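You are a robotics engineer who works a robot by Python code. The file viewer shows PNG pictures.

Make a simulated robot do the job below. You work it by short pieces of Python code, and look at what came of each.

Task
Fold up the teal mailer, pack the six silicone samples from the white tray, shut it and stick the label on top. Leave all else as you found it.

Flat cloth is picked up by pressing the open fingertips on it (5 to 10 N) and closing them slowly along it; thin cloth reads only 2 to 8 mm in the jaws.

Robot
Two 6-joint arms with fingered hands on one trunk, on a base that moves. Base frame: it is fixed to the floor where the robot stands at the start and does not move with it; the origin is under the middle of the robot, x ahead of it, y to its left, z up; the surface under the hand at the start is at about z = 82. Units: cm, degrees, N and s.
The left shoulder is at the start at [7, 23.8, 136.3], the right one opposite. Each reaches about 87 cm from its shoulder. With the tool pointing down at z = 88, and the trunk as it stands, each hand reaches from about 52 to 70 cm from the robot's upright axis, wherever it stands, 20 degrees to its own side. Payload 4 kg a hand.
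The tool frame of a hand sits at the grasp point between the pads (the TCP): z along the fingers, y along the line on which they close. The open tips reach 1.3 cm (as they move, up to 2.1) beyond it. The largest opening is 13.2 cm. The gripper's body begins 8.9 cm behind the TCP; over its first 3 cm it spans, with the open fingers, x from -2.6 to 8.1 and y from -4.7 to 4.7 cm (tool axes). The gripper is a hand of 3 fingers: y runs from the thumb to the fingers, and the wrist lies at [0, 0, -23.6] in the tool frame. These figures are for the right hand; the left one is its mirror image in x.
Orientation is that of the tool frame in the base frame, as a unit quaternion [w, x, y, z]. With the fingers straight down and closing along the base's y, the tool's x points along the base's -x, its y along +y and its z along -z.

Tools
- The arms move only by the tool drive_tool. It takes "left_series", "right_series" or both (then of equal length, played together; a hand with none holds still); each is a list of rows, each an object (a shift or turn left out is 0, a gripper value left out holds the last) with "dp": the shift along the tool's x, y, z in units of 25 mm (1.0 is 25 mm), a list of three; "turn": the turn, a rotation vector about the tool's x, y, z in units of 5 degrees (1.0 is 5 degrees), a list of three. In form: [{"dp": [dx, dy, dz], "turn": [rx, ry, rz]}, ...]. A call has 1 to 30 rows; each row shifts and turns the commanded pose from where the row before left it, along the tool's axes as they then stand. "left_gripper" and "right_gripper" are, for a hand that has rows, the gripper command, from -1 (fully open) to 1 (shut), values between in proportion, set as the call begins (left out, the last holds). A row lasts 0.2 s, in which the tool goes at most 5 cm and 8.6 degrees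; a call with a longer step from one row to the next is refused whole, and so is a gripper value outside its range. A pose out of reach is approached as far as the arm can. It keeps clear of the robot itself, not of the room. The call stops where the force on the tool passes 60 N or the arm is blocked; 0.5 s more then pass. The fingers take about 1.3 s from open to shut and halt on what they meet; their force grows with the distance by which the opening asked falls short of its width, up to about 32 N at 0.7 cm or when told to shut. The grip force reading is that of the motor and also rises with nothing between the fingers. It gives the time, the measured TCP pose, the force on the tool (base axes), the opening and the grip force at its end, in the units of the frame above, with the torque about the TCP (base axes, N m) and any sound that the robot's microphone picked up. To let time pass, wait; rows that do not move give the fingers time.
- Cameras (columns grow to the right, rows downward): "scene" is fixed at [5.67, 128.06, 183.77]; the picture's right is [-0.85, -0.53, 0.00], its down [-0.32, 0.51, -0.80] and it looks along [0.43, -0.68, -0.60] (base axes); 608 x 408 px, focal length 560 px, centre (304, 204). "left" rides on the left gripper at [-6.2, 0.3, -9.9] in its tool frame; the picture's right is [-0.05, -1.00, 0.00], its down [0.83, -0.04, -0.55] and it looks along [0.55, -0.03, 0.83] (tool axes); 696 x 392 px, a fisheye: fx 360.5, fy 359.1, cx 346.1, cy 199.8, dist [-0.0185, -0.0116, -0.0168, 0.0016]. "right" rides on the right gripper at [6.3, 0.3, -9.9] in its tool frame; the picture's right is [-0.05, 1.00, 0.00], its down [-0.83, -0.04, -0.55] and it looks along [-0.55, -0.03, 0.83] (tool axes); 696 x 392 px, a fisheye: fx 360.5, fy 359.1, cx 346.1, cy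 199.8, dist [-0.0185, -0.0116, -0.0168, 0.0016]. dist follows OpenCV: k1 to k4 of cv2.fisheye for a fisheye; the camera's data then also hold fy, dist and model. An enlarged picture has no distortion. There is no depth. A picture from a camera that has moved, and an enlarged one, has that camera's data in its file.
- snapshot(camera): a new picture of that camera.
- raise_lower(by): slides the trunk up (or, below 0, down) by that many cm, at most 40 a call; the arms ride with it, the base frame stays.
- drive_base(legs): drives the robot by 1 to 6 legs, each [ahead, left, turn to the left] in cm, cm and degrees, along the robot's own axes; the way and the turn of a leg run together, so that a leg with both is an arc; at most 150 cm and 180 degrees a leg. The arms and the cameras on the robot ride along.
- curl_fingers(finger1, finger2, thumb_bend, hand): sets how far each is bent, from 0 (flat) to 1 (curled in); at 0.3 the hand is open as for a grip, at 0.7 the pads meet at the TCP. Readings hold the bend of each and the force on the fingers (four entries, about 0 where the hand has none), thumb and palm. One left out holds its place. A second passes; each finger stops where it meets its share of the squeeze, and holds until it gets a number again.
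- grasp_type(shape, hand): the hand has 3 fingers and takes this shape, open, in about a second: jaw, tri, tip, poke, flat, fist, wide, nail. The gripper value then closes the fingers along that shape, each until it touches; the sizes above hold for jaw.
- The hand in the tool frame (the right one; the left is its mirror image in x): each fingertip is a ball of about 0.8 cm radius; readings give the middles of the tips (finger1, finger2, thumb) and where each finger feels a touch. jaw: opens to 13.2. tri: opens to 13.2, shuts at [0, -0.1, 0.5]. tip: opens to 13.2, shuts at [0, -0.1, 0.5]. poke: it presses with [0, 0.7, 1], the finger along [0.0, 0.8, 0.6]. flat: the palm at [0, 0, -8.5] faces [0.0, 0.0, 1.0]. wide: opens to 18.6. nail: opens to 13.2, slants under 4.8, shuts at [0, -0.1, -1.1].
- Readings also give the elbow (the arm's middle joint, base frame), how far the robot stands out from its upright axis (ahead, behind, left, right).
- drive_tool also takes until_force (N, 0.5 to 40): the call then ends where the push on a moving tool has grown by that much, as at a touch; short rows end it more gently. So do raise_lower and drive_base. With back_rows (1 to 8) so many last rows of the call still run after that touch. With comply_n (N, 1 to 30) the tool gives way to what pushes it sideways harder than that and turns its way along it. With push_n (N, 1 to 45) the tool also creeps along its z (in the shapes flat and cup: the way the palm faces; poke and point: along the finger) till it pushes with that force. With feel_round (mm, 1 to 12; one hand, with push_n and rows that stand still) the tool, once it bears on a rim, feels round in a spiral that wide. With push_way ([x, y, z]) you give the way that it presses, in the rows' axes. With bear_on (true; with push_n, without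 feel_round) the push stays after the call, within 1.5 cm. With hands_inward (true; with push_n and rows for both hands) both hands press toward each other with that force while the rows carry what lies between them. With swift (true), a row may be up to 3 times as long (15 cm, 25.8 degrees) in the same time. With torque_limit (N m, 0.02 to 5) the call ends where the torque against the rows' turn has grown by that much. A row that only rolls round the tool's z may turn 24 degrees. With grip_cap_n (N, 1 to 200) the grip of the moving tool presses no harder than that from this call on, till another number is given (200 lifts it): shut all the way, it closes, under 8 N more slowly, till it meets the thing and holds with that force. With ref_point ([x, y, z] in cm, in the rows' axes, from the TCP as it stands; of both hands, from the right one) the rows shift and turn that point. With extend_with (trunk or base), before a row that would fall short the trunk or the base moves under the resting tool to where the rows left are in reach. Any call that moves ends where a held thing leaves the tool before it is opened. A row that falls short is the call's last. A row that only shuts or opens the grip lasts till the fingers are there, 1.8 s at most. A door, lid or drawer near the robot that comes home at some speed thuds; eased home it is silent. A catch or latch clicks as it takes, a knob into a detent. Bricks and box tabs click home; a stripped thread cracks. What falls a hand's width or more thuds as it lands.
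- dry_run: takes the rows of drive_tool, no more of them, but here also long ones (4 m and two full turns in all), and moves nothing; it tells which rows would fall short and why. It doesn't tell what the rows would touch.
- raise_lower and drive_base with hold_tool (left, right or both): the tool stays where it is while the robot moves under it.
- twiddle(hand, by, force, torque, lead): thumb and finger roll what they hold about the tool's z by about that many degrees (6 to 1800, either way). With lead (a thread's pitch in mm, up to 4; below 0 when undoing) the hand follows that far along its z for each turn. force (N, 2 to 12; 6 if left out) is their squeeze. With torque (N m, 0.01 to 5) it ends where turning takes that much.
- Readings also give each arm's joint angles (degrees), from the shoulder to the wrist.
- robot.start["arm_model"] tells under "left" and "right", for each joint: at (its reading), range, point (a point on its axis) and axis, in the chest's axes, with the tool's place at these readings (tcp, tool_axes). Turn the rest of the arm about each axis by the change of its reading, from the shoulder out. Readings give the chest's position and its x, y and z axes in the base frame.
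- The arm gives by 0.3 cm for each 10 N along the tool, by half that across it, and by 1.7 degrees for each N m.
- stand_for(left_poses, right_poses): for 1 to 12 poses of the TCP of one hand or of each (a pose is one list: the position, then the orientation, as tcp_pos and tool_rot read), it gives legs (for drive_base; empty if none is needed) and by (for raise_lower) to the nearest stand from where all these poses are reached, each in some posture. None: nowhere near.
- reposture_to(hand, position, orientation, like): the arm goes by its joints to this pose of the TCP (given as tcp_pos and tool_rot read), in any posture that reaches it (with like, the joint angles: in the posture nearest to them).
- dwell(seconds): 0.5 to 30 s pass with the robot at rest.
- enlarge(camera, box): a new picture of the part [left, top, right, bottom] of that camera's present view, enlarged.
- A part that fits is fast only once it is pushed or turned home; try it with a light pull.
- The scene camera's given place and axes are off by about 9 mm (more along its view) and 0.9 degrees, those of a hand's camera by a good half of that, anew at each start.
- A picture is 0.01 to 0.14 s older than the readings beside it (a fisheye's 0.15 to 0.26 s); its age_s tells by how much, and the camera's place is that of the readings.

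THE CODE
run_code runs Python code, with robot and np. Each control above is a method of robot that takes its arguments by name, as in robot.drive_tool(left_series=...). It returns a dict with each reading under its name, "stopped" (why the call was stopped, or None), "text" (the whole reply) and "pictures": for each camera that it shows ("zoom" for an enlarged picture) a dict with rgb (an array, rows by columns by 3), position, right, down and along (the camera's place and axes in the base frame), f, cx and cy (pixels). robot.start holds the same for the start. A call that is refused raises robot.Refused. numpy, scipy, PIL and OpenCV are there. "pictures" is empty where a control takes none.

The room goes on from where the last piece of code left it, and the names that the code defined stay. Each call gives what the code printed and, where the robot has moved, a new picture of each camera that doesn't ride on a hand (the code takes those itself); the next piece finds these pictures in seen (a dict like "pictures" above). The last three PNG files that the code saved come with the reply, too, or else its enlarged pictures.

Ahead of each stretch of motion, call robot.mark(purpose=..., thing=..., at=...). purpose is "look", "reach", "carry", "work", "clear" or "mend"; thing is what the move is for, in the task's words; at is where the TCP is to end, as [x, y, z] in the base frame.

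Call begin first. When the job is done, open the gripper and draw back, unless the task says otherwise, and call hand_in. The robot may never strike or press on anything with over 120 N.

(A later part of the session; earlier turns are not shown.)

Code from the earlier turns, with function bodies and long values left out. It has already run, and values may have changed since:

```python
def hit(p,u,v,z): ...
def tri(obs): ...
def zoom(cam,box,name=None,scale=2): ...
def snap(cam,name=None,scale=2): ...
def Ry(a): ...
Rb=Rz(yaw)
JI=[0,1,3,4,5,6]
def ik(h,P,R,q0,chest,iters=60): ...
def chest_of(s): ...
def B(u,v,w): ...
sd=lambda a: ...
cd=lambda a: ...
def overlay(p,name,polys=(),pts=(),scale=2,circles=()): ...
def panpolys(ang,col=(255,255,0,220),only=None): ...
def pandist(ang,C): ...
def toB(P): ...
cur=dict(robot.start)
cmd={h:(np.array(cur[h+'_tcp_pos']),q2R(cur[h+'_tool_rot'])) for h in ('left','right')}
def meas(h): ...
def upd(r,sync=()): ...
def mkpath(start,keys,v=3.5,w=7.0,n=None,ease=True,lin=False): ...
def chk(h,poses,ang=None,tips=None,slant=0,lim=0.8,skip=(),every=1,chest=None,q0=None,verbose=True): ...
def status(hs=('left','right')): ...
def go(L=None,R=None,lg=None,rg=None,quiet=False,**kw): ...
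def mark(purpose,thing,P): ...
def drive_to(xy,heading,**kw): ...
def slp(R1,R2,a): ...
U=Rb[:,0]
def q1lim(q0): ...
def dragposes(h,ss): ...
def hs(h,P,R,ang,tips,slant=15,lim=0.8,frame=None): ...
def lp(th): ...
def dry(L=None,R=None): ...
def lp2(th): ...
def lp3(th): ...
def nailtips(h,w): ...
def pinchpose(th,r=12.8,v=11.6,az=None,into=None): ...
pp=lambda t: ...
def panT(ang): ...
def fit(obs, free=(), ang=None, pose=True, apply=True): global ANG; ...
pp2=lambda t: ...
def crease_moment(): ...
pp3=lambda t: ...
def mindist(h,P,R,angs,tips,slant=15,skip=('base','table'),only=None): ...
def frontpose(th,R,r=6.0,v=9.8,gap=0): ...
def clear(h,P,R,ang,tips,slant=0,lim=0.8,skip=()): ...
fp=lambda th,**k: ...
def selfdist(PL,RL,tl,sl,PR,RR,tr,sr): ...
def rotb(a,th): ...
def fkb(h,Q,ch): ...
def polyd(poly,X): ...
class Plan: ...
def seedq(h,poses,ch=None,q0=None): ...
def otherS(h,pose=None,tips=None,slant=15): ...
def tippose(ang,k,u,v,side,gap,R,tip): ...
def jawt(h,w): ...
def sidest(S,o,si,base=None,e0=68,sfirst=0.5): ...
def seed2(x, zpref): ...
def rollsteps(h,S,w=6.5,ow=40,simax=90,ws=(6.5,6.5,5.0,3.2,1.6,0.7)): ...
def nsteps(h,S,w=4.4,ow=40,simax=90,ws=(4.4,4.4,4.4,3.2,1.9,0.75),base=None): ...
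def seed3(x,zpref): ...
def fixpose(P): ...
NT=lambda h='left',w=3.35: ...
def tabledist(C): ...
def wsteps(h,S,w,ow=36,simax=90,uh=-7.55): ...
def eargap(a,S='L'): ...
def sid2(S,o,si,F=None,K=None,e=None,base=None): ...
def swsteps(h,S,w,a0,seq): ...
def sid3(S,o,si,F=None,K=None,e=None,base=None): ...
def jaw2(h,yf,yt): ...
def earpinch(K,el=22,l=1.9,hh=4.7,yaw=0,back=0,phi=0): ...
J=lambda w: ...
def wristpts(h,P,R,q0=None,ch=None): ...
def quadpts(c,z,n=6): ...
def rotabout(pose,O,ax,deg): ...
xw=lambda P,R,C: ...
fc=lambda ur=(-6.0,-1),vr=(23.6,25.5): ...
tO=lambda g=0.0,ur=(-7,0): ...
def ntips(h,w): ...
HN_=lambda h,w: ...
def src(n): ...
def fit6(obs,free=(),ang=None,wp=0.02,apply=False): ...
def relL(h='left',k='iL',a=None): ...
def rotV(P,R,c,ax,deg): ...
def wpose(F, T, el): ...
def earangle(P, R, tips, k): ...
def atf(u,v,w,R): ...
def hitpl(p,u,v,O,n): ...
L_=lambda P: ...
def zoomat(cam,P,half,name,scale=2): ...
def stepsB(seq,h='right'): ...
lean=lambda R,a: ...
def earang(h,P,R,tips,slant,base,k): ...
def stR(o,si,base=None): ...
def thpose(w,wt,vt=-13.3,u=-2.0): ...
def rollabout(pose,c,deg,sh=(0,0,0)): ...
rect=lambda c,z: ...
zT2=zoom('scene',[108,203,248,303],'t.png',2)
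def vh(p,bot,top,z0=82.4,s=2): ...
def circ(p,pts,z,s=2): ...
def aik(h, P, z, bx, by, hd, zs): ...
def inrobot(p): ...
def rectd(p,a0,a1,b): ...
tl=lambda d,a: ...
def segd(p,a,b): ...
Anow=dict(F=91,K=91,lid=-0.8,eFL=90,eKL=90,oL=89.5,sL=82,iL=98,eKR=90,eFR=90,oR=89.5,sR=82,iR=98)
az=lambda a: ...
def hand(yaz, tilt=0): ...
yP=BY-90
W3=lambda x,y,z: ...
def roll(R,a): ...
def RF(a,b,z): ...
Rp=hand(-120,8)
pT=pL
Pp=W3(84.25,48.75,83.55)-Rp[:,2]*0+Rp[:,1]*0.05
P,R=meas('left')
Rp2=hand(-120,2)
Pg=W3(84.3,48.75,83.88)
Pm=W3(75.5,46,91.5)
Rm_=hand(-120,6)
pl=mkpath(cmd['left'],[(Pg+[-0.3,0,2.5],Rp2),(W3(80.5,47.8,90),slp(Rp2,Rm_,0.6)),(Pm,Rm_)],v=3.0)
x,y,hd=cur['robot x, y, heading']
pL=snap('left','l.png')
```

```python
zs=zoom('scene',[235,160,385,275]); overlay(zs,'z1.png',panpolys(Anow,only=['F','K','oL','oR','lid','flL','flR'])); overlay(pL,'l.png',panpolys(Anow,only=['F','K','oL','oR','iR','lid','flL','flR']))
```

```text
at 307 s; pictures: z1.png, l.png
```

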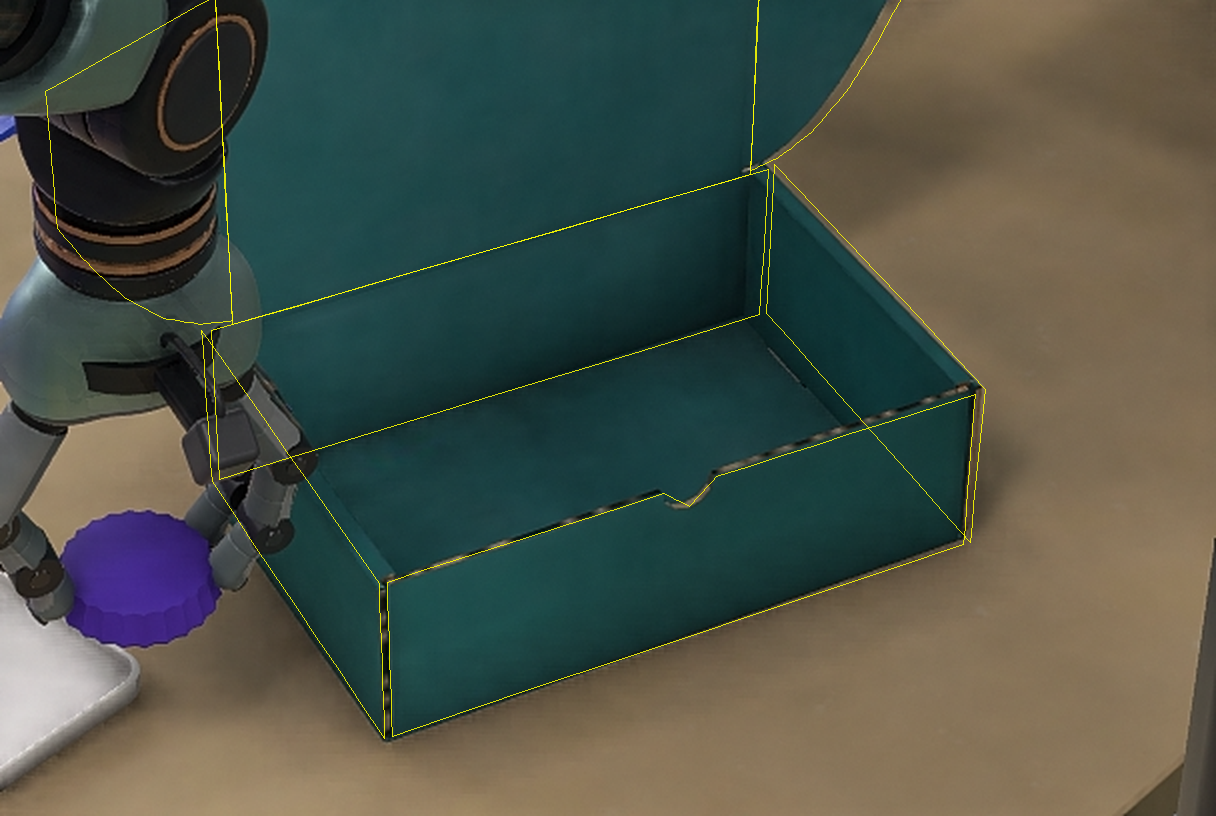

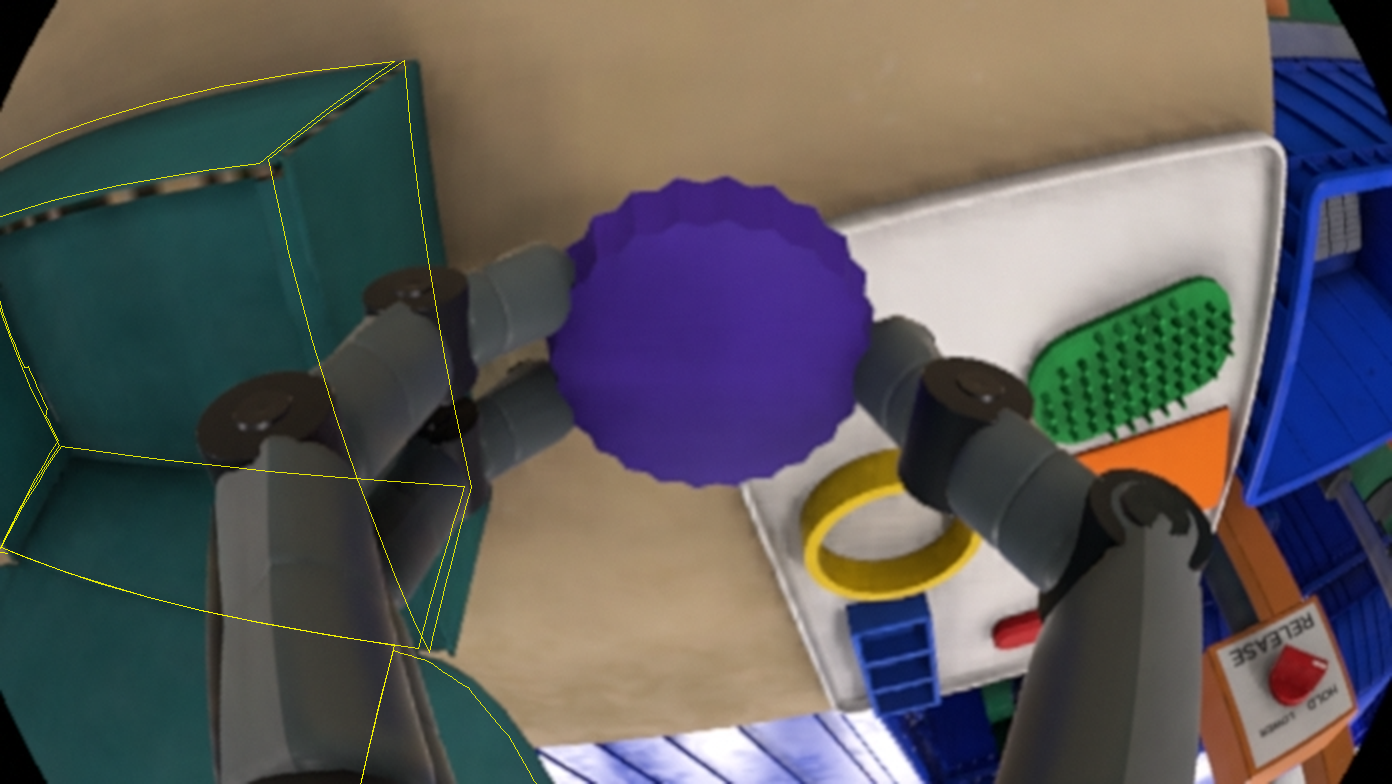

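```python
def ql(h,poses):
    q=np.array(cur[h+'_joint angles']); ch=chest_of(cur); out=[]
    for P,R in poses: q,e,m=ik(h,P,R,q,ch); out.append([*q[JI],e,q[1]-q1lim(q[0])])
    o=np.array(out); print(h,'q range',o[:,:6].min(0).round(0),o[:,:6].max(0).round(0),'max jump',np.abs(np.diff(np.vstack([np.array(cur[h+'_joint angles'])[JI],o[:,:6]]),axis=0)).max(0).round(0),'err',o[:,6].max().round(2),'q1 margin',o[:,7].min().round(1)); return o
def cmin(h,poses,tips,slant=30,ang=None,skip=('table','base')):
    best={}
    for i,(P,R) in enumerate(poses):
        for k,(n,d) in clear(h,P,R,ang or Anow,tips,slant,2.0,skip).items():
            if k not in best or d<best[k][2]: best[k]=(i,n,d)
    print('clear',best); return best
def itemclear(poses,pts):
    m=(99,)
    for i,(P,R) in enumerate(poses):
        C=P+np.array(pts)@R.T
        for k,d in pandist(Anow,C).items():
            if k!='base' and d.min()<m[0]: m=(round(float(d.min()),2),i,k)
    print('item clearance',m)
ring=lambda r,cx=0,cy=0,z=(0,1.5):[[cx+r*cd(a),cy+r*sd(a),zz_] for a in range(0,360,30) for zz_ in z]
Rq=hand(yP,4); Pq=B(-3.0,-3.8,1.98)
keys=[(B(-3.8,14,11.6),hand(yP,6)),(B(-2.8,4,11.4),hand(yP,6)),(B(-2.8,-2.2,8),hand(yP,5)),(B(-3.0,-3.7,3.6),Rq),(Pq,Rq)]
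pl=mkpath(cmd['left'],keys,v=3.0,w=7); ql('left',pl); cmin('left',pl,jawt('left',6.2)); itemclear(pl,ring(3.05)); ok=dry(L=pl)
if ok: go(L=pl+pl[-1:]); zs=zoom('scene',[235,160,385,275],'z1.png',1.5)
```

```text
left q range [-54.  -2.  94.  -4. -85. -58.] [-17.  55. 120.  30. -51. -28.] max jump [6. 9. 6. 6. 7. 5.] err 0.0 q1 margin 5.0
clear {'eFL': (1, 'f1tip', 1.64), 'oL': (1, 'f1tip', 0.99), 'sL': (1, 'f1tip', 0.94), 'iL': (1, 'f1tip', 1.3), 'iR': (11, 'f1DIP', 1.63)}
item clearance (1.76, 3, 'sL')
t 309.9 stopped: None
left B [-2.99 -3.84  2.12] err [ 0.01 -0.04  0.14] 0.13 F [-0.02 -0.36 -1.2 ] w 4.58 ff [4.3, 6.1, 0.0, 0.0, 10.4, 0.0] q [-17.7  -2.   94.8  -4.2 -73.6 -57.8]
   | left_touch: [[-0.87, 2.48, 0.65], [0.96, 2.61, 0.64], [0.18, -2.66, 0.52]] | left joints allow a turn about the tool's z of: [110.0, -230.0]
at 310 s; pictures: scene, z1.png
```

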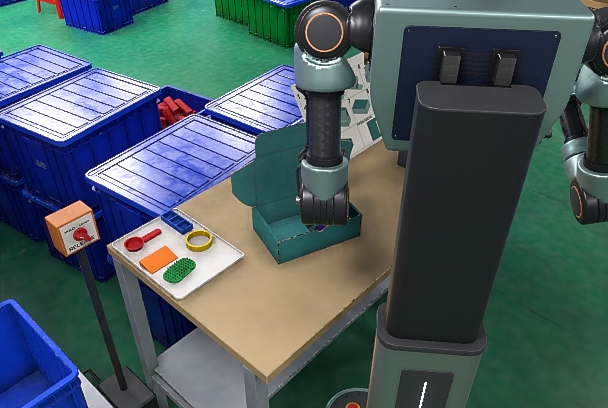

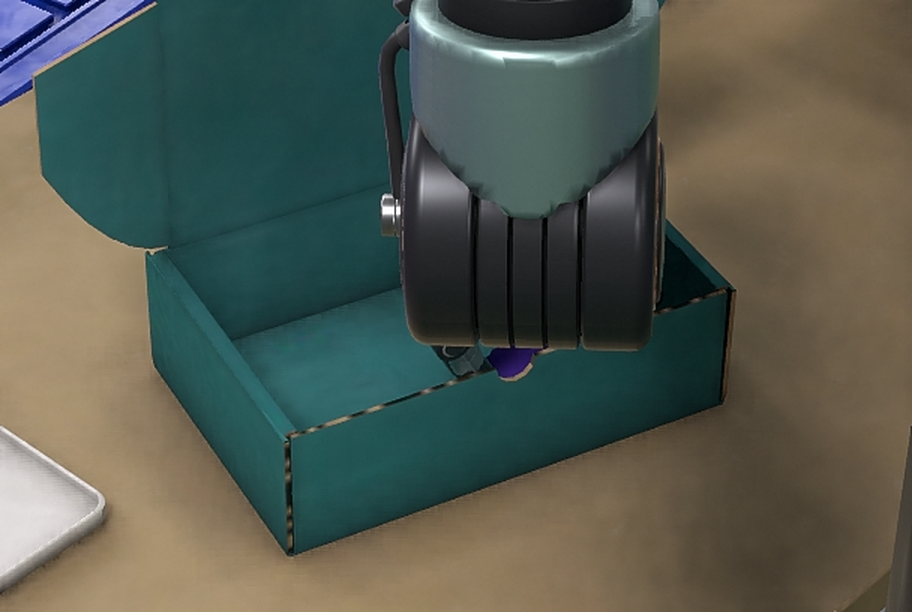

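```python
def depart(pre,Rpre,wopen,label,at,dz=-0.2,lg2=None):
    P,R=cmd['left']; b=toB(P); P1=P+[0,0,dz]
    keys=[(P1+[0,0,2.5],R),(B(min(b[0],0)-0.6,b[1]*0.8+1.0,9.6),slp(R,hand(yP,7),0.7)),(B(-3.2,max(b[1]+5,6),11.8),slp(hand(yP,7),Rpre,0.12)),(B(-2.8,16.5,11.0),slp(hand(yP,7),Rpre,0.5))]
    if toB(pre)[0]>6: keys.append((B(2.5,26,8.5),slp(hand(yP,7),Rpre,0.82)))
    keys.append((pre,Rpre))
    pl=[(P1,R)]*3+mkpath((P1,R),keys,v=3.6,w=7.8)
    ql('left',pl); cmin('left',pl,jawt('left',wopen)); print('lowest',round(min(p[0][2] for p in pl[8:]),1)); return pl
Ry_=hand(-105,3); Py=W3(92.1,46.6,84.08)+az(75)*3.23
pl=depart(Py+[-0.4,0,3.8],Ry_,6.0,'',Py); ok=dry(L=pl)
if ok:
    mark('reach','silicone sample (yellow ring)',Py)
    go(L=pl+pl[-1:],lg=1-6.0/6.6); pL=snap('left')
    cr=lambda c,r,z:[W3(c[0]+r*cd(a),c[1]+r*sd(a),z) for a in range(0,361,15)]
    overlay(pL,'l.png',[(cr((92.1,46.6),3.62,84.15),(255,0,0,255))]); zs=zoom('scene',[235,160,385,275],'z1.png',1.5)
```

```text
left q range [-51.  -2.  79.  -4. -85. -58.] [-17.  63. 121.  63. -43. -22.] max jump [ 5. 11.  8.  8.  8.  9.] err 0.01 q1 margin 4.9
clear {'iR': (0, 'f1DIP', 1.73), 'sL': (11, 'f1tip', 1.17), 'iL': (10, 'f1tip', 1.28), 'oL': (11, 'f1tip', 1.19), 'eFL': (11, 'f1tip', 1.97)}
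lowest 87.9
t 314.6 stopped: None
left B [ 7.32 31.65  5.98] err [-0.17  0.02  0.1 ] 0.37 F [-0.1   0.17 -0.1 ] w 6.01 ff [0.1, 0.0, 0.0, 0.1, 0.1, 0.0] q [-37.1  57.7  80.3  61.8 -45.8 -52. ]
   | left joints allow a turn about the tool's z of: [120.0, -220.0]
at 315 s; pictures: scene, l.png, z1.png
```

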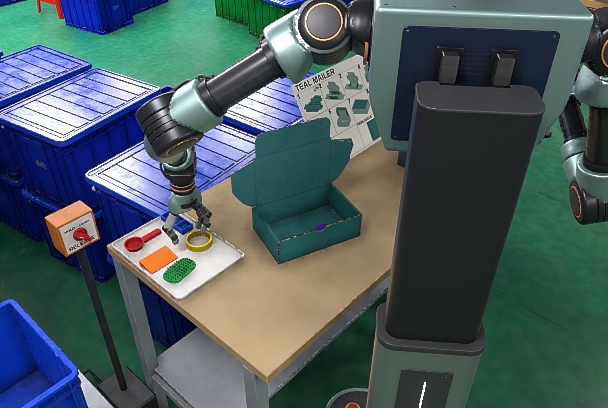

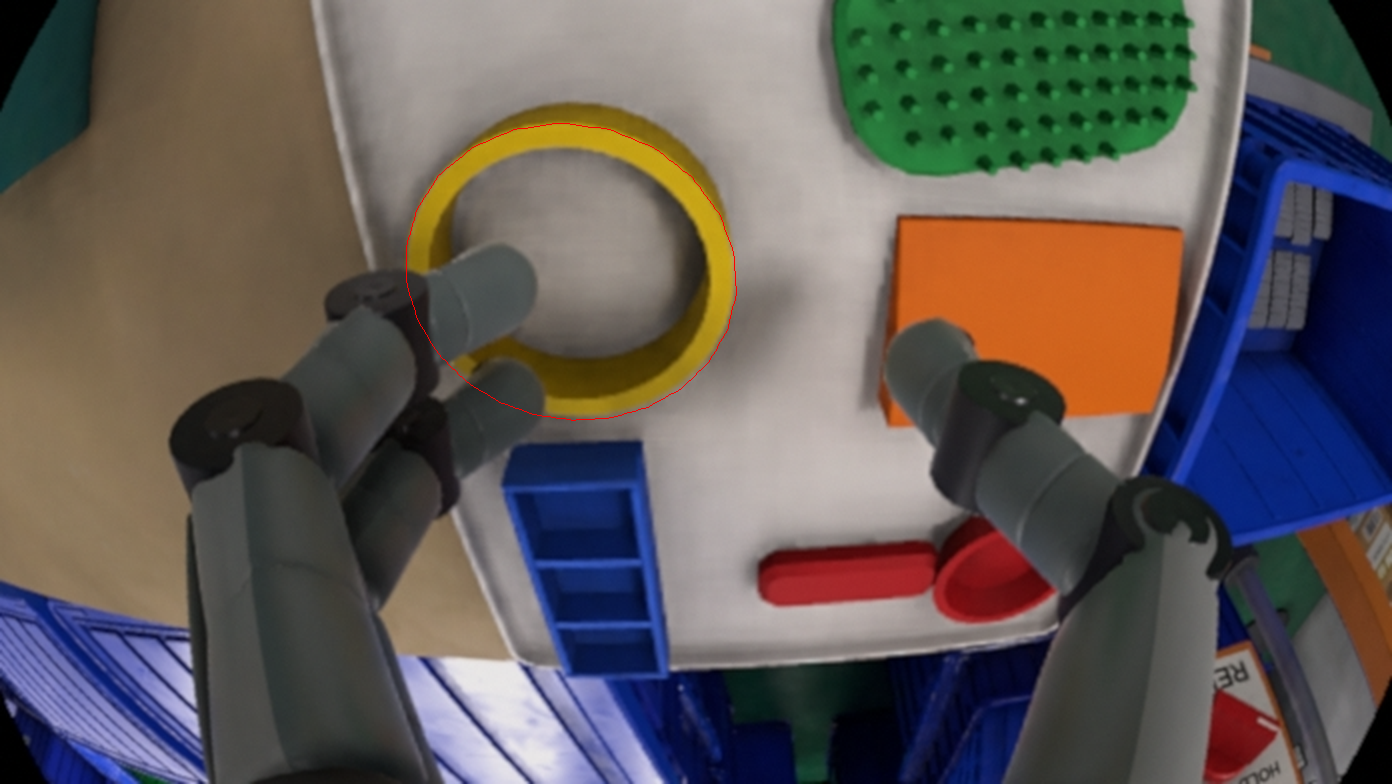

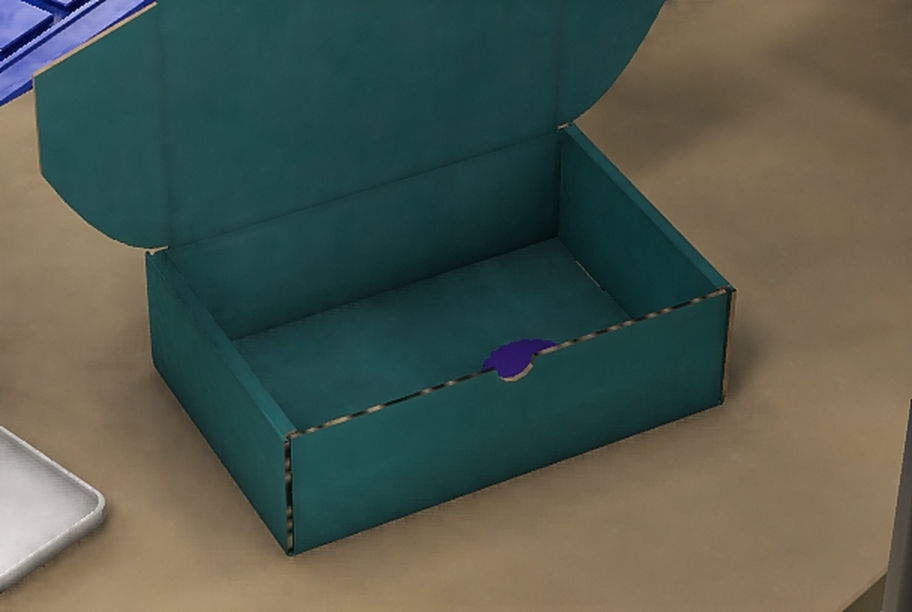

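```python
pT2=pL
Ry2=hand(-105,7); Py=W3(92.1,46.6,84.2)+az(75)*3.23-Ry2[:,2]*[0.5,0.5,0]
pl=[cmd['left']]+mkpath(cmd['left'],[(Py,Ry2)],n=4)
go(L=pl,lg=1-2.7/6.6,grip_cap_n=200)
def grip(cap=12,wmin=-1):
    go(L=[cmd['left']],lg=1,grip_cap_n=cap,quiet=True)
    if cur['left_grasp_force']<0.6*cap: go(L=[cmd['left']],lg=1,quiet=True)
    status(['left']); print('grip',cur['left_grasp_force'],cur['left_fingertips'])
if np.linalg.norm(cur['left_wrist_force'])<4: grip(14)
pL=snap('left','l.png')
```

```text
t 316.8 stopped: None
left B [ 7.62 31.72  2.23] err [-0.16 -0.1   0.03] 0.15 F [0.35 0.2  0.1 ] w 2.67 ff [0.1, 0.0, 0.0, 0.0, 0.0, 0.0] q [-31.3  49.4  73.5  54.  -43.  -56. ]
   | left joints allow a turn about the tool's z of: [110.0, -220.0]
t 318.3 stopped: None
left B [ 7.64 31.75  2.24] err [-0.14 -0.07  0.04] 0.15 F [ 0.66  0.26 -0.5 ] w 0.37 ff [5.9, 5.8, 0.1, 0.0, 12.2, 0.1] q [-31.3  49.4  73.5  54.  -43.  -56. ]
   | left_mean force: [-0.14, -0.05, 0.23] | left_touch: [[-1.41, 0.53, 0.49], [1.35, 0.2, 0.52], [-0.11, -0.52, 0.44]] | right_mean force: [0.07, -0.03, -0.12] | left joints allow a turn about the tool's z of: [110.0, -220.0]
grip 14.3 [[-1.24, 0.92, 0.55], [1.2, 0.73, 0.5], [-0.05, -1.05, 0.44]]
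at 318 s; pictures: scene, l.png
```

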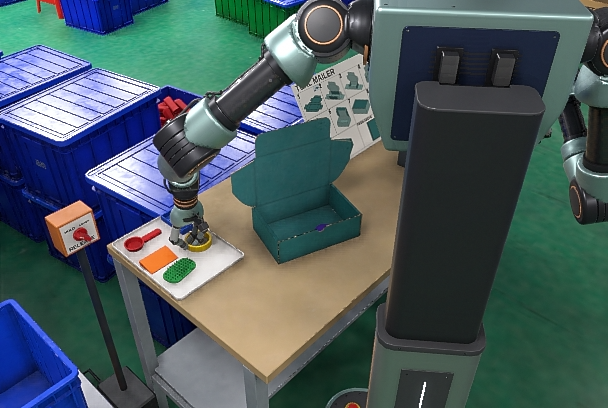

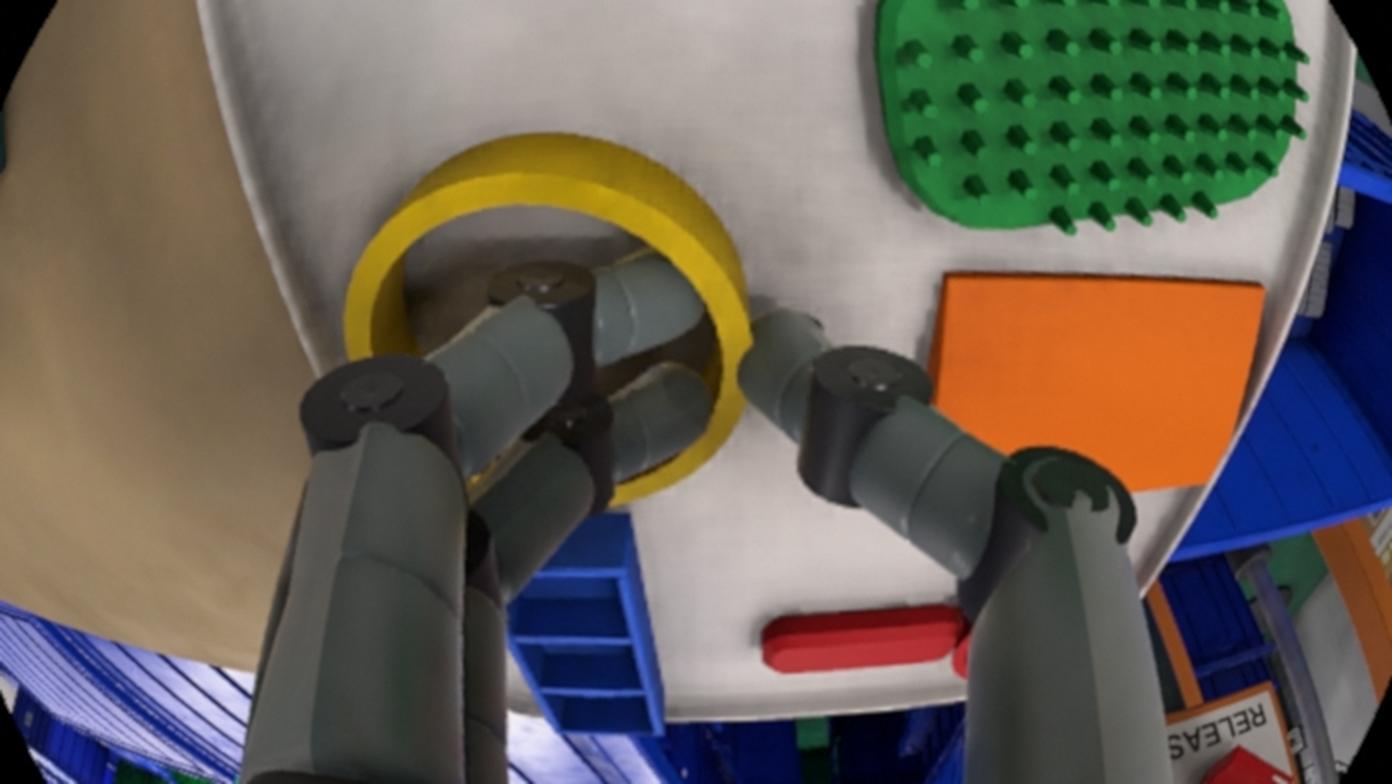

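```python
def carry(Pq,Rq,pts,wopen,hover=2.0,wtop=11.8):
    P,R=cmd['left']; b=toB(P); q=toB(Pq); Rt=Rb@Ry(-2)@Rb.T@Rq
    keys=[(P+[-0.2,-0.1,2.3],R)]
    if b[0]>5: keys.append((B(min(3.0,b[0]-4),min(27.5,b[1]-3),8.5),slp(R,Rt,0.25)))
    keys+=[(B(-2.8,17.5,wtop-0.3),slp(R,Rt,0.62)),(B(-2.6+max(q[0]+2.6,0)*0.25,max(q[1]+4,7),wtop),slp(R,Rt,0.95)),(B(q[0]-0.3*max(q[0]+1,0),q[1]+0.8*(q[1]<0),max(8.6,q[2]+hover+2.5)),Rt),(Pq+[0,0,hover]-U*0.1,Rq),(Pq,Rq)]
    pl=mkpath((P,R),keys,v=3.4,w=7.8); ql('left',pl); cmin('left',pl,jawt('left',wopen)); itemclear(pl,pts); return pl
Rq=hand(yP,10); Pq=B(3.4,-3.1,2.3)
pl=carry(Pq,Rq,ring(3.65,0.2,3.2,(-0.2,1.7)),2.0); print([toB(Pq+Rq@np.array(p)).round(1) for p in ([3.85,3.2,1.7],[-3.45,3.2,1.7],[0.2,6.85,1.7])]); ok=dry(L=pl)
if ok:
    mark('carry','silicone sample (yellow ring)',Pq)
    go(L=pl+pl[-1:]); pL=snap('left','l.png')
```

```text
left q range [-57.   2.  77.  -4. -80. -57.] [-12.  66. 121.  55. -38. -13.] max jump [ 9. 10. 10.  8.  7. 13.] err 0.01 q1 margin 9.3
clear {'oL': (7, 'f1tip', 1.88), 'sL': (7, 'f1tip', 1.77), 'iL': (7, 'f1tip', 1.9), 'lid': (15, 'box', 1.26)}
item clearance (0.59, 15, 'K')
[array([ 7.5, -6.3,  1.3]), array([ 0.3, -6.3,  0. ]), array([  3.9, -10. ,   0.7])]
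t 322.6 stopped: None
left B [ 3.33 -3.24  2.29] err [-0.07 -0.14 -0.01] 0.16 F [-0.51 -0.52  0.6 ] w 0.37 ff [7.0, 6.5, 0.1, 0.0, 12.4, 0.0] q [-12.7   2.3  90.6  -3.5 -69.4 -56.5]
   | left_touch: [[-1.43, 0.52, 0.35], [1.39, 0.23, 0.46], [-0.17, -0.52, 0.33]] | left joints allow a turn about the tool's z of: [110.0, -220.0]
at 323 s; pictures: scene, l.png
```

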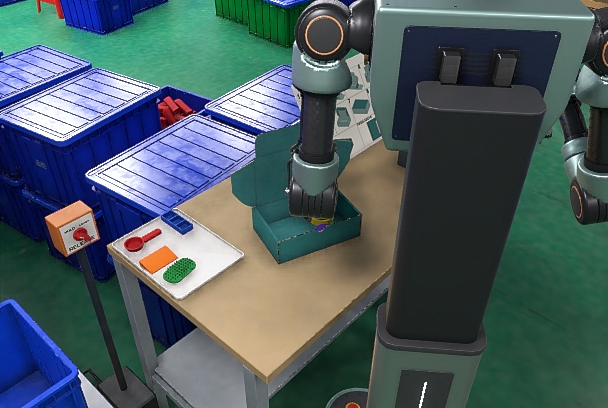

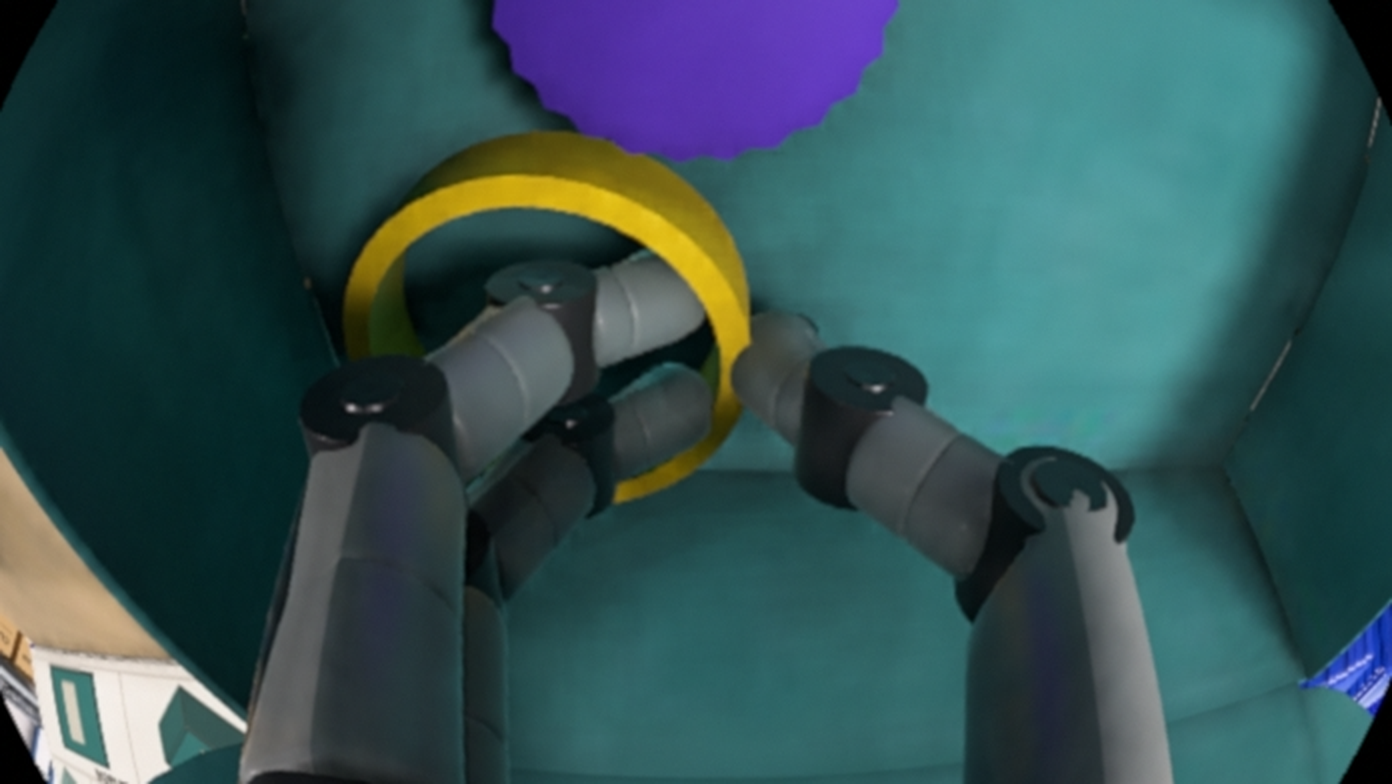

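```python
H=lambda p,u,v,z: hit(p,u/2,v/2,z)[:2].round(2)
print('green back',H(pT2,950,176,82.9),H(pT2,1060,167,82.9),'right',H(pT2,833,40,82.7),'front',H(pT,980,183,82.42),H(pT,1110,133,82.42),'left',H(pT,1193,190,82.9))
print('orange front',H(pT2,897,216,82.45),H(pT2,1181,229,82.55),'back top',H(pT2,888,426,83.6),H(pT2,1152,411,83.6),'back bot R',H(pT2,880,405,82.42))
print('blue bot',H(pT2,512,446,82.42),H(pT2,641,442,82.42),'top',[H(pT2,u,v,84.0) for u,v in ((503,486),(640,483),(668,678),(563,677))])
print('blue top z', tri([(pT2,640/2,483/2),(zT2,643/2,226/2)]),tri([(pT2,668/2,678/2),(zT2,468/2,103/2)]),tri([(pT2,563/2,677/2),(zT2,556/2,53/2)]))
print('orange top',tri([(pT2,888/2,426/2),(zT2,506/2,346/2)]),tri([(pT2,1152/2,411/2),(zT2,290/2,477/2)]))
print('red handle: bot front',H(pT2,780,549,82.42),H(pT2,920,541,82.42),'top back',[ (z,H(pT2,780,605,z),H(pT2,920,597,z)) for z in (83.3,83.6)], 'scene top back',[(z,H(zT2,435,209,z),H(zT2,315,274,z)) for z in (83.3,83.6)],'scene bot front',H(zT2,465,253,82.42),H(zT2,345,322,82.42))
print('rim',[H(pT2,u,v,83.4) for u,v in ((1250,40),(1215,260),(1140,470),(450,515),(500,640),(700,668),(1000,645))])
```

```text
green back [91.65 55.28] [91.74 58.09] right [88.29 53.1 ] front [86.54 55.49] [86.41 59.71] left [88.85 62.12]
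orange front [92.65 54.06] [93.96 62.27] back top [97.9  53.24] [99.26 61.49] back bot R [98.13 53.26]
blue bot [97.4  42.98] [98.01 46.63] top [array([97.47, 43.01]), array([98.08, 46.67]), array([107.83,  45.06]), array([107.15,  41.27])]
blue top z (array([97.48, 46.84, 84.53]), [np.float64(0.09120447530795181), np.float64(0.09120447530794742)]) (array([106.99,  45.29,  84.48]), [np.float64(0.032783308506389164), np.float64(0.032783308506393195)]) (array([106.42,  41.58,  84.47]), [np.float64(0.011670872212347935), np.float64(0.01167087221232994)])
orange top (array([97.67, 53.2 , 83.75]), [np.float64(0.07487053467822893), np.float64(0.07487053467820937)]) (array([99.05, 61.4 , 83.65]), [np.float64(0.11560700622261322), np.float64(0.11560700622265475)])
red handle: bot front [103.33  49.8 ] [104.16  54.4 ] top back [(83.3, array([105.17,  49.5 ]), array([106.11,  54.25])), (83.6, array([104.76,  49.52]), array([105.68,  54.17]))] scene top back [(83.3, array([104.95,  49.15]), array([105.83,  53.81])), (83.6, array([104.66,  49.38]), array([105.53,  54.03]))] scene bot front [103.31  49.57] [104.08  54.34]
rim [array([88.36, 63.91]), array([94.55, 63.03]), array([101.91,  61.75]), array([98.82, 40.56]), array([105.3 ,  39.42]), array([108.33,  46.14]), array([110.44,  57.66])]
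at 323 s; pictures: none, as the robot has not moved
```

```python
Rg_=hand(180.5,0); Pg=W3(89.1,58.2,83.9)
pl=depart(Pg+[-0.3,-0.5,3.2],Rg_,2.6,'',Pg,dz=-0.1); ok=dry(L=pl)
print([np.round(toB(p[0]),1) for p in pl[::3]])
```

```text
left q range [ -59.    2.   79.   -3.  -84. -135.] [-12.  69. 120.  74. -33. -55.] max jump [ 5. 11.  9.  8.  9. 17.] err 0.01 q1 margin 9.5
clear {'lid': (3, 'box', 1.25), 'sL': (10, 'f1tip', 1.36), 'oL': (10, 'f1tip', 1.6), 'iL': (10, 'f1tip', 1.47)}
lowest 87.1
[array([ 3.4, -3.1,  2.2]), array([ 3.4, -3.1,  3.8]), array([-1.4,  0.1, 10.5]), array([-3.5, 10.1, 11.6]), array([-2.4, 20.3, 10.4]), array([-1.1, 30. ,  7.8]), array([ 0.3, 36.7,  5.1])]
at 323 s; pictures: scene
```

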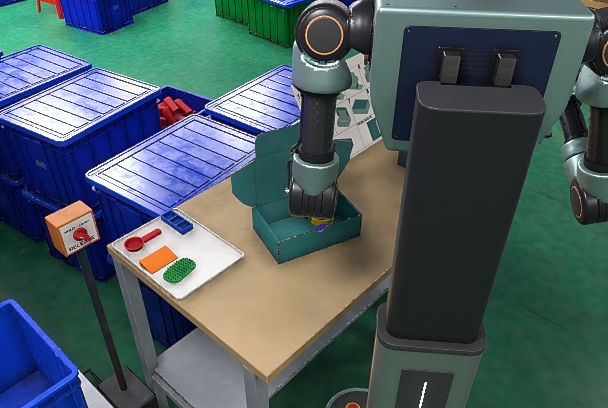

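```python
pl=depart(Pg+[-0.3,-0.5,3.2],Rg_,6.2,'',Pg,dz=-0.1)
mark('reach','silicone sample (green brush)',Pg)
go(L=pl+pl[-1:],lg=1-6.2/6.6,grip_cap_n=200); pL=snap('left')
gb=[W3(89.08+a,57.6+b,82.9) for a,b in ((-2.63,-3),(-2.63,3),(-1,4.55),(1,4.55),(2.63,3),(2.63,-3),(1,-4.55),(-1,-4.55),(-2.63,-3))]
ob=[W3(92.65,54.06,82.5),W3(93.96,62.27,82.5),W3(99.3,61.45,83.65),W3(97.95,53.25,83.65),W3(92.65,54.06,82.5)]
overlay(pL,'l.png',[(gb,(255,0,0,255)),(ob,(255,255,0,255))]); zs=zoom('scene',[235,160,385,275],'z1.png',1.5)
```

```text
left q range [ -59.    2.   79.   -3.  -84. -135.] [-12.  69. 120.  74. -33. -55.] max jump [ 5. 11.  9.  8.  9. 17.] err 0.01 q1 margin 9.5
clear {'lid': (3, 'box', 1.25), 'sL': (11, 'f2tip', 0.91), 'iL': (11, 'f2tip', 1.19), 'eFL': (11, 'f2tip', 1.75), 'oL': (11, 'f2tip', 0.99)}
lowest 87.1
t 327.6 stopped: None
left B [ 0.05 36.58  5.29] err [-0.21 -0.1   0.19] 0.16 F [ 0.9  -0.75 -0.2 ] w 6.15 ff [0.0, 0.0, 0.0, 0.1, 0.0, 0.0] q [ -51.8   61.9   80.5   73.5  -34.5 -132. ]
   | left joints allow a turn about the tool's z of: [40.0, -300.0]
at 328 s; pictures: scene, l.png, z1.png
```

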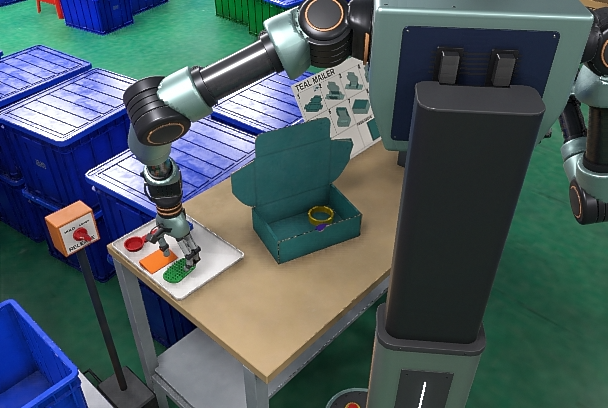

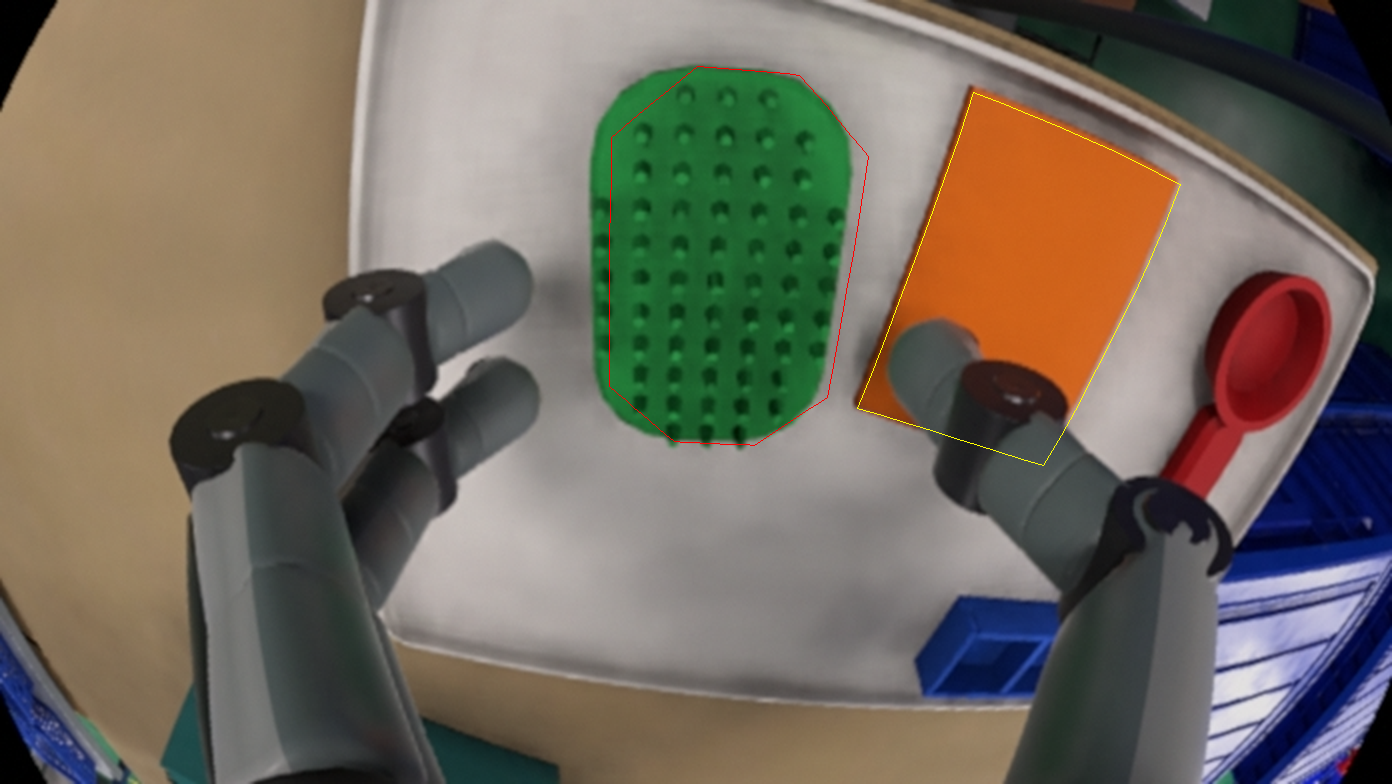

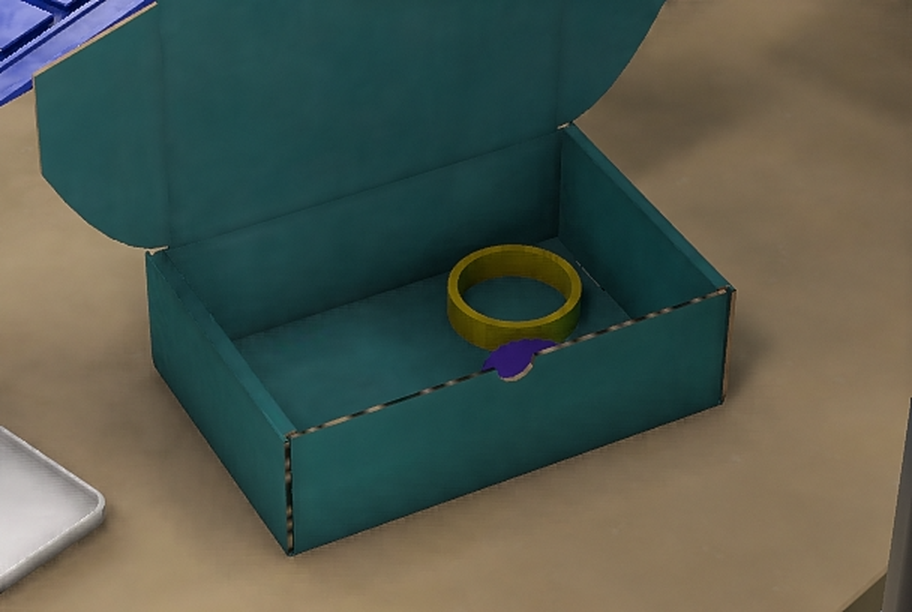

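```python
pT3=pL
Pg=W3(88.78,57.9,83.85); Rg_=hand(180,0)
go(L=mkpath(cmd['left'],[(Pg,Rg_)],n=4)+[(Pg,Rg_)])
if abs(cur['left_wrist_force'][2])<7:
    go(L=[(Pg,Rg_)]*4,lg=1,grip_cap_n=10,push_n=3)
    print(cur['left_grasp_force'],cur['left_fingertips'],meas('left')[0])
pL=snap('left','l.png')
```

```text
t 328.9 stopped: None
left B [ 0.06 36.69  1.99] err [-0.09 -0.14  0.14] 0.16 F [ 0.44 -0.56 -0.4 ] w 6.15 ff [0.0, 0.0, 0.0, 0.0, 0.0, 0.0] q [ -42.3   53.1   72.2   69.7  -39.  -140.7]
   | left joints allow a turn about the tool's z of: [30.0, -310.0]
t 330.8 stopped: None
left B [-0.01 36.78  1.88] err [-0.15 -0.05  0.03] 0.18 F [1.15 1.01 4.3 ] w 4.93 ff [4.6, 4.2, 0.0, 0.0, 9.8, 0.0] q [ -42.    52.8   71.9   69.5  -39.2 -140.9]
   | left_mean force: [1.25, 0.17, 3.11] | left_touch: [[-1.22, 2.69, 0.5], [1.11, 2.55, 0.5], [0.05, -2.71, 0.41]] | right_mean force: [0.24, 0.3, 0.01] | left joints allow a turn about the tool's z of: [30.0, -310.0]
10.2 [[-1.23, 3.23, 0.48], [1.21, 3.2, 0.52], [0.0, -3.43, 0.34]] [88.62 57.93 83.88]
at 331 s; pictures: scene, l.png
```

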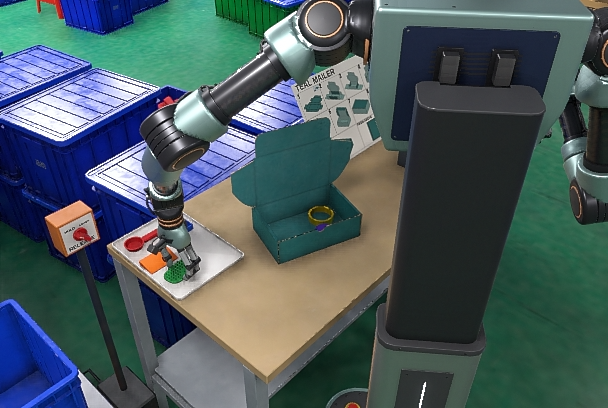

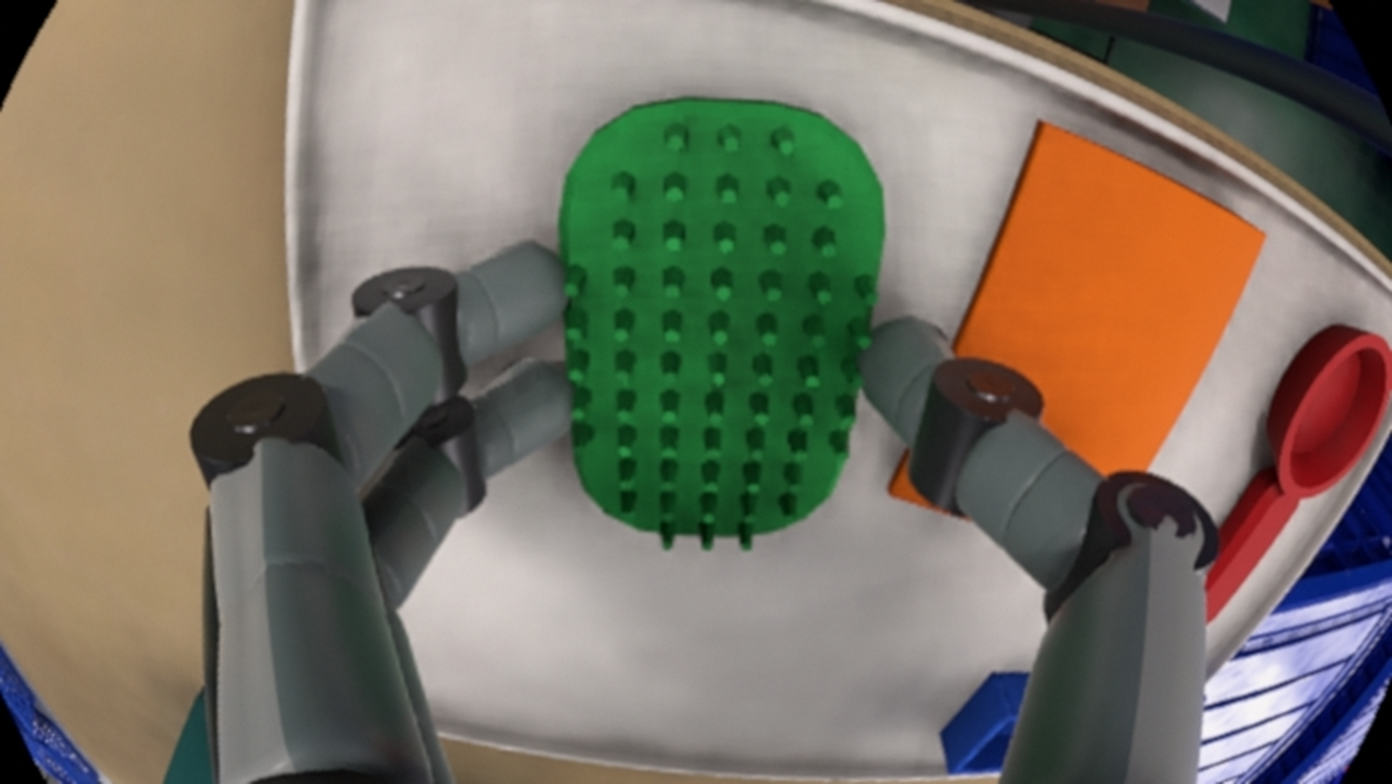

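```python
rect=lambda x0,x1,y0,y1,z=(0,1.5):[[a,b,c] for a in np.linspace(x0,x1,5) for b in (y0,y1) for c in z]
cmd['left']=(cmd['left'][0]-[0,0,0.1],cmd['left'][1])
Rq=hand(yP,2); Pq=B(-0.6,4.3,2.0)
pl=carry(Pq,Rq,rect(-4.3,4.9,-2.7,2.7),6.0,wtop=12.0); ok=dry(L=pl)
if ok:
    mark('carry','silicone sample (green brush)',Pq)
    go(L=pl+pl[-1:]); pL=snap('left','l.png')
```

```text
left q range [ -66.   13.   75.   12.  -83. -138.] [-20.  78. 119.  72. -28. -48.] max jump [ 7. 11.  8. 10. 12. 22.] err 0.01 q1 margin 20.1
clear {'oL': (7, 'f1tip', 1.76), 'sL': (12, 'thm', 1.49), 'iL': (14, 'thDIP', 1.15), 'eFL': (13, 'thDIP', 1.67), 'eKL': (14, 'thDIP', 1.84)}
item clearance (2.17, 8, 'sL')
t 332.4 stopped: None
left B [-1.79 28.21  9.51] err [-1.19 23.91  7.51] 40.34 F [-0.36  0.02 -0.8 ] w 4.86 ff [4.7, 4.3, 0.0, 0.0, 8.9, 0.1] q [-66.4  77.9 102.8  52.1 -28.1 -70.1]
   | left_touch: [[-1.19, 2.73, 0.54], [1.11, 2.68, 0.51], [0.04, -2.73, 0.43]] | left hand out of reach, approached as far as the arm can: row 5 (row 5: joint 1 at its end (1 is at the shoulder); short by 1.0 cm and 2.0 degrees) | left joints allow a turn about the tool's z of: [100.0, -240.0]
at 332 s; pictures: scene, l.png
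```

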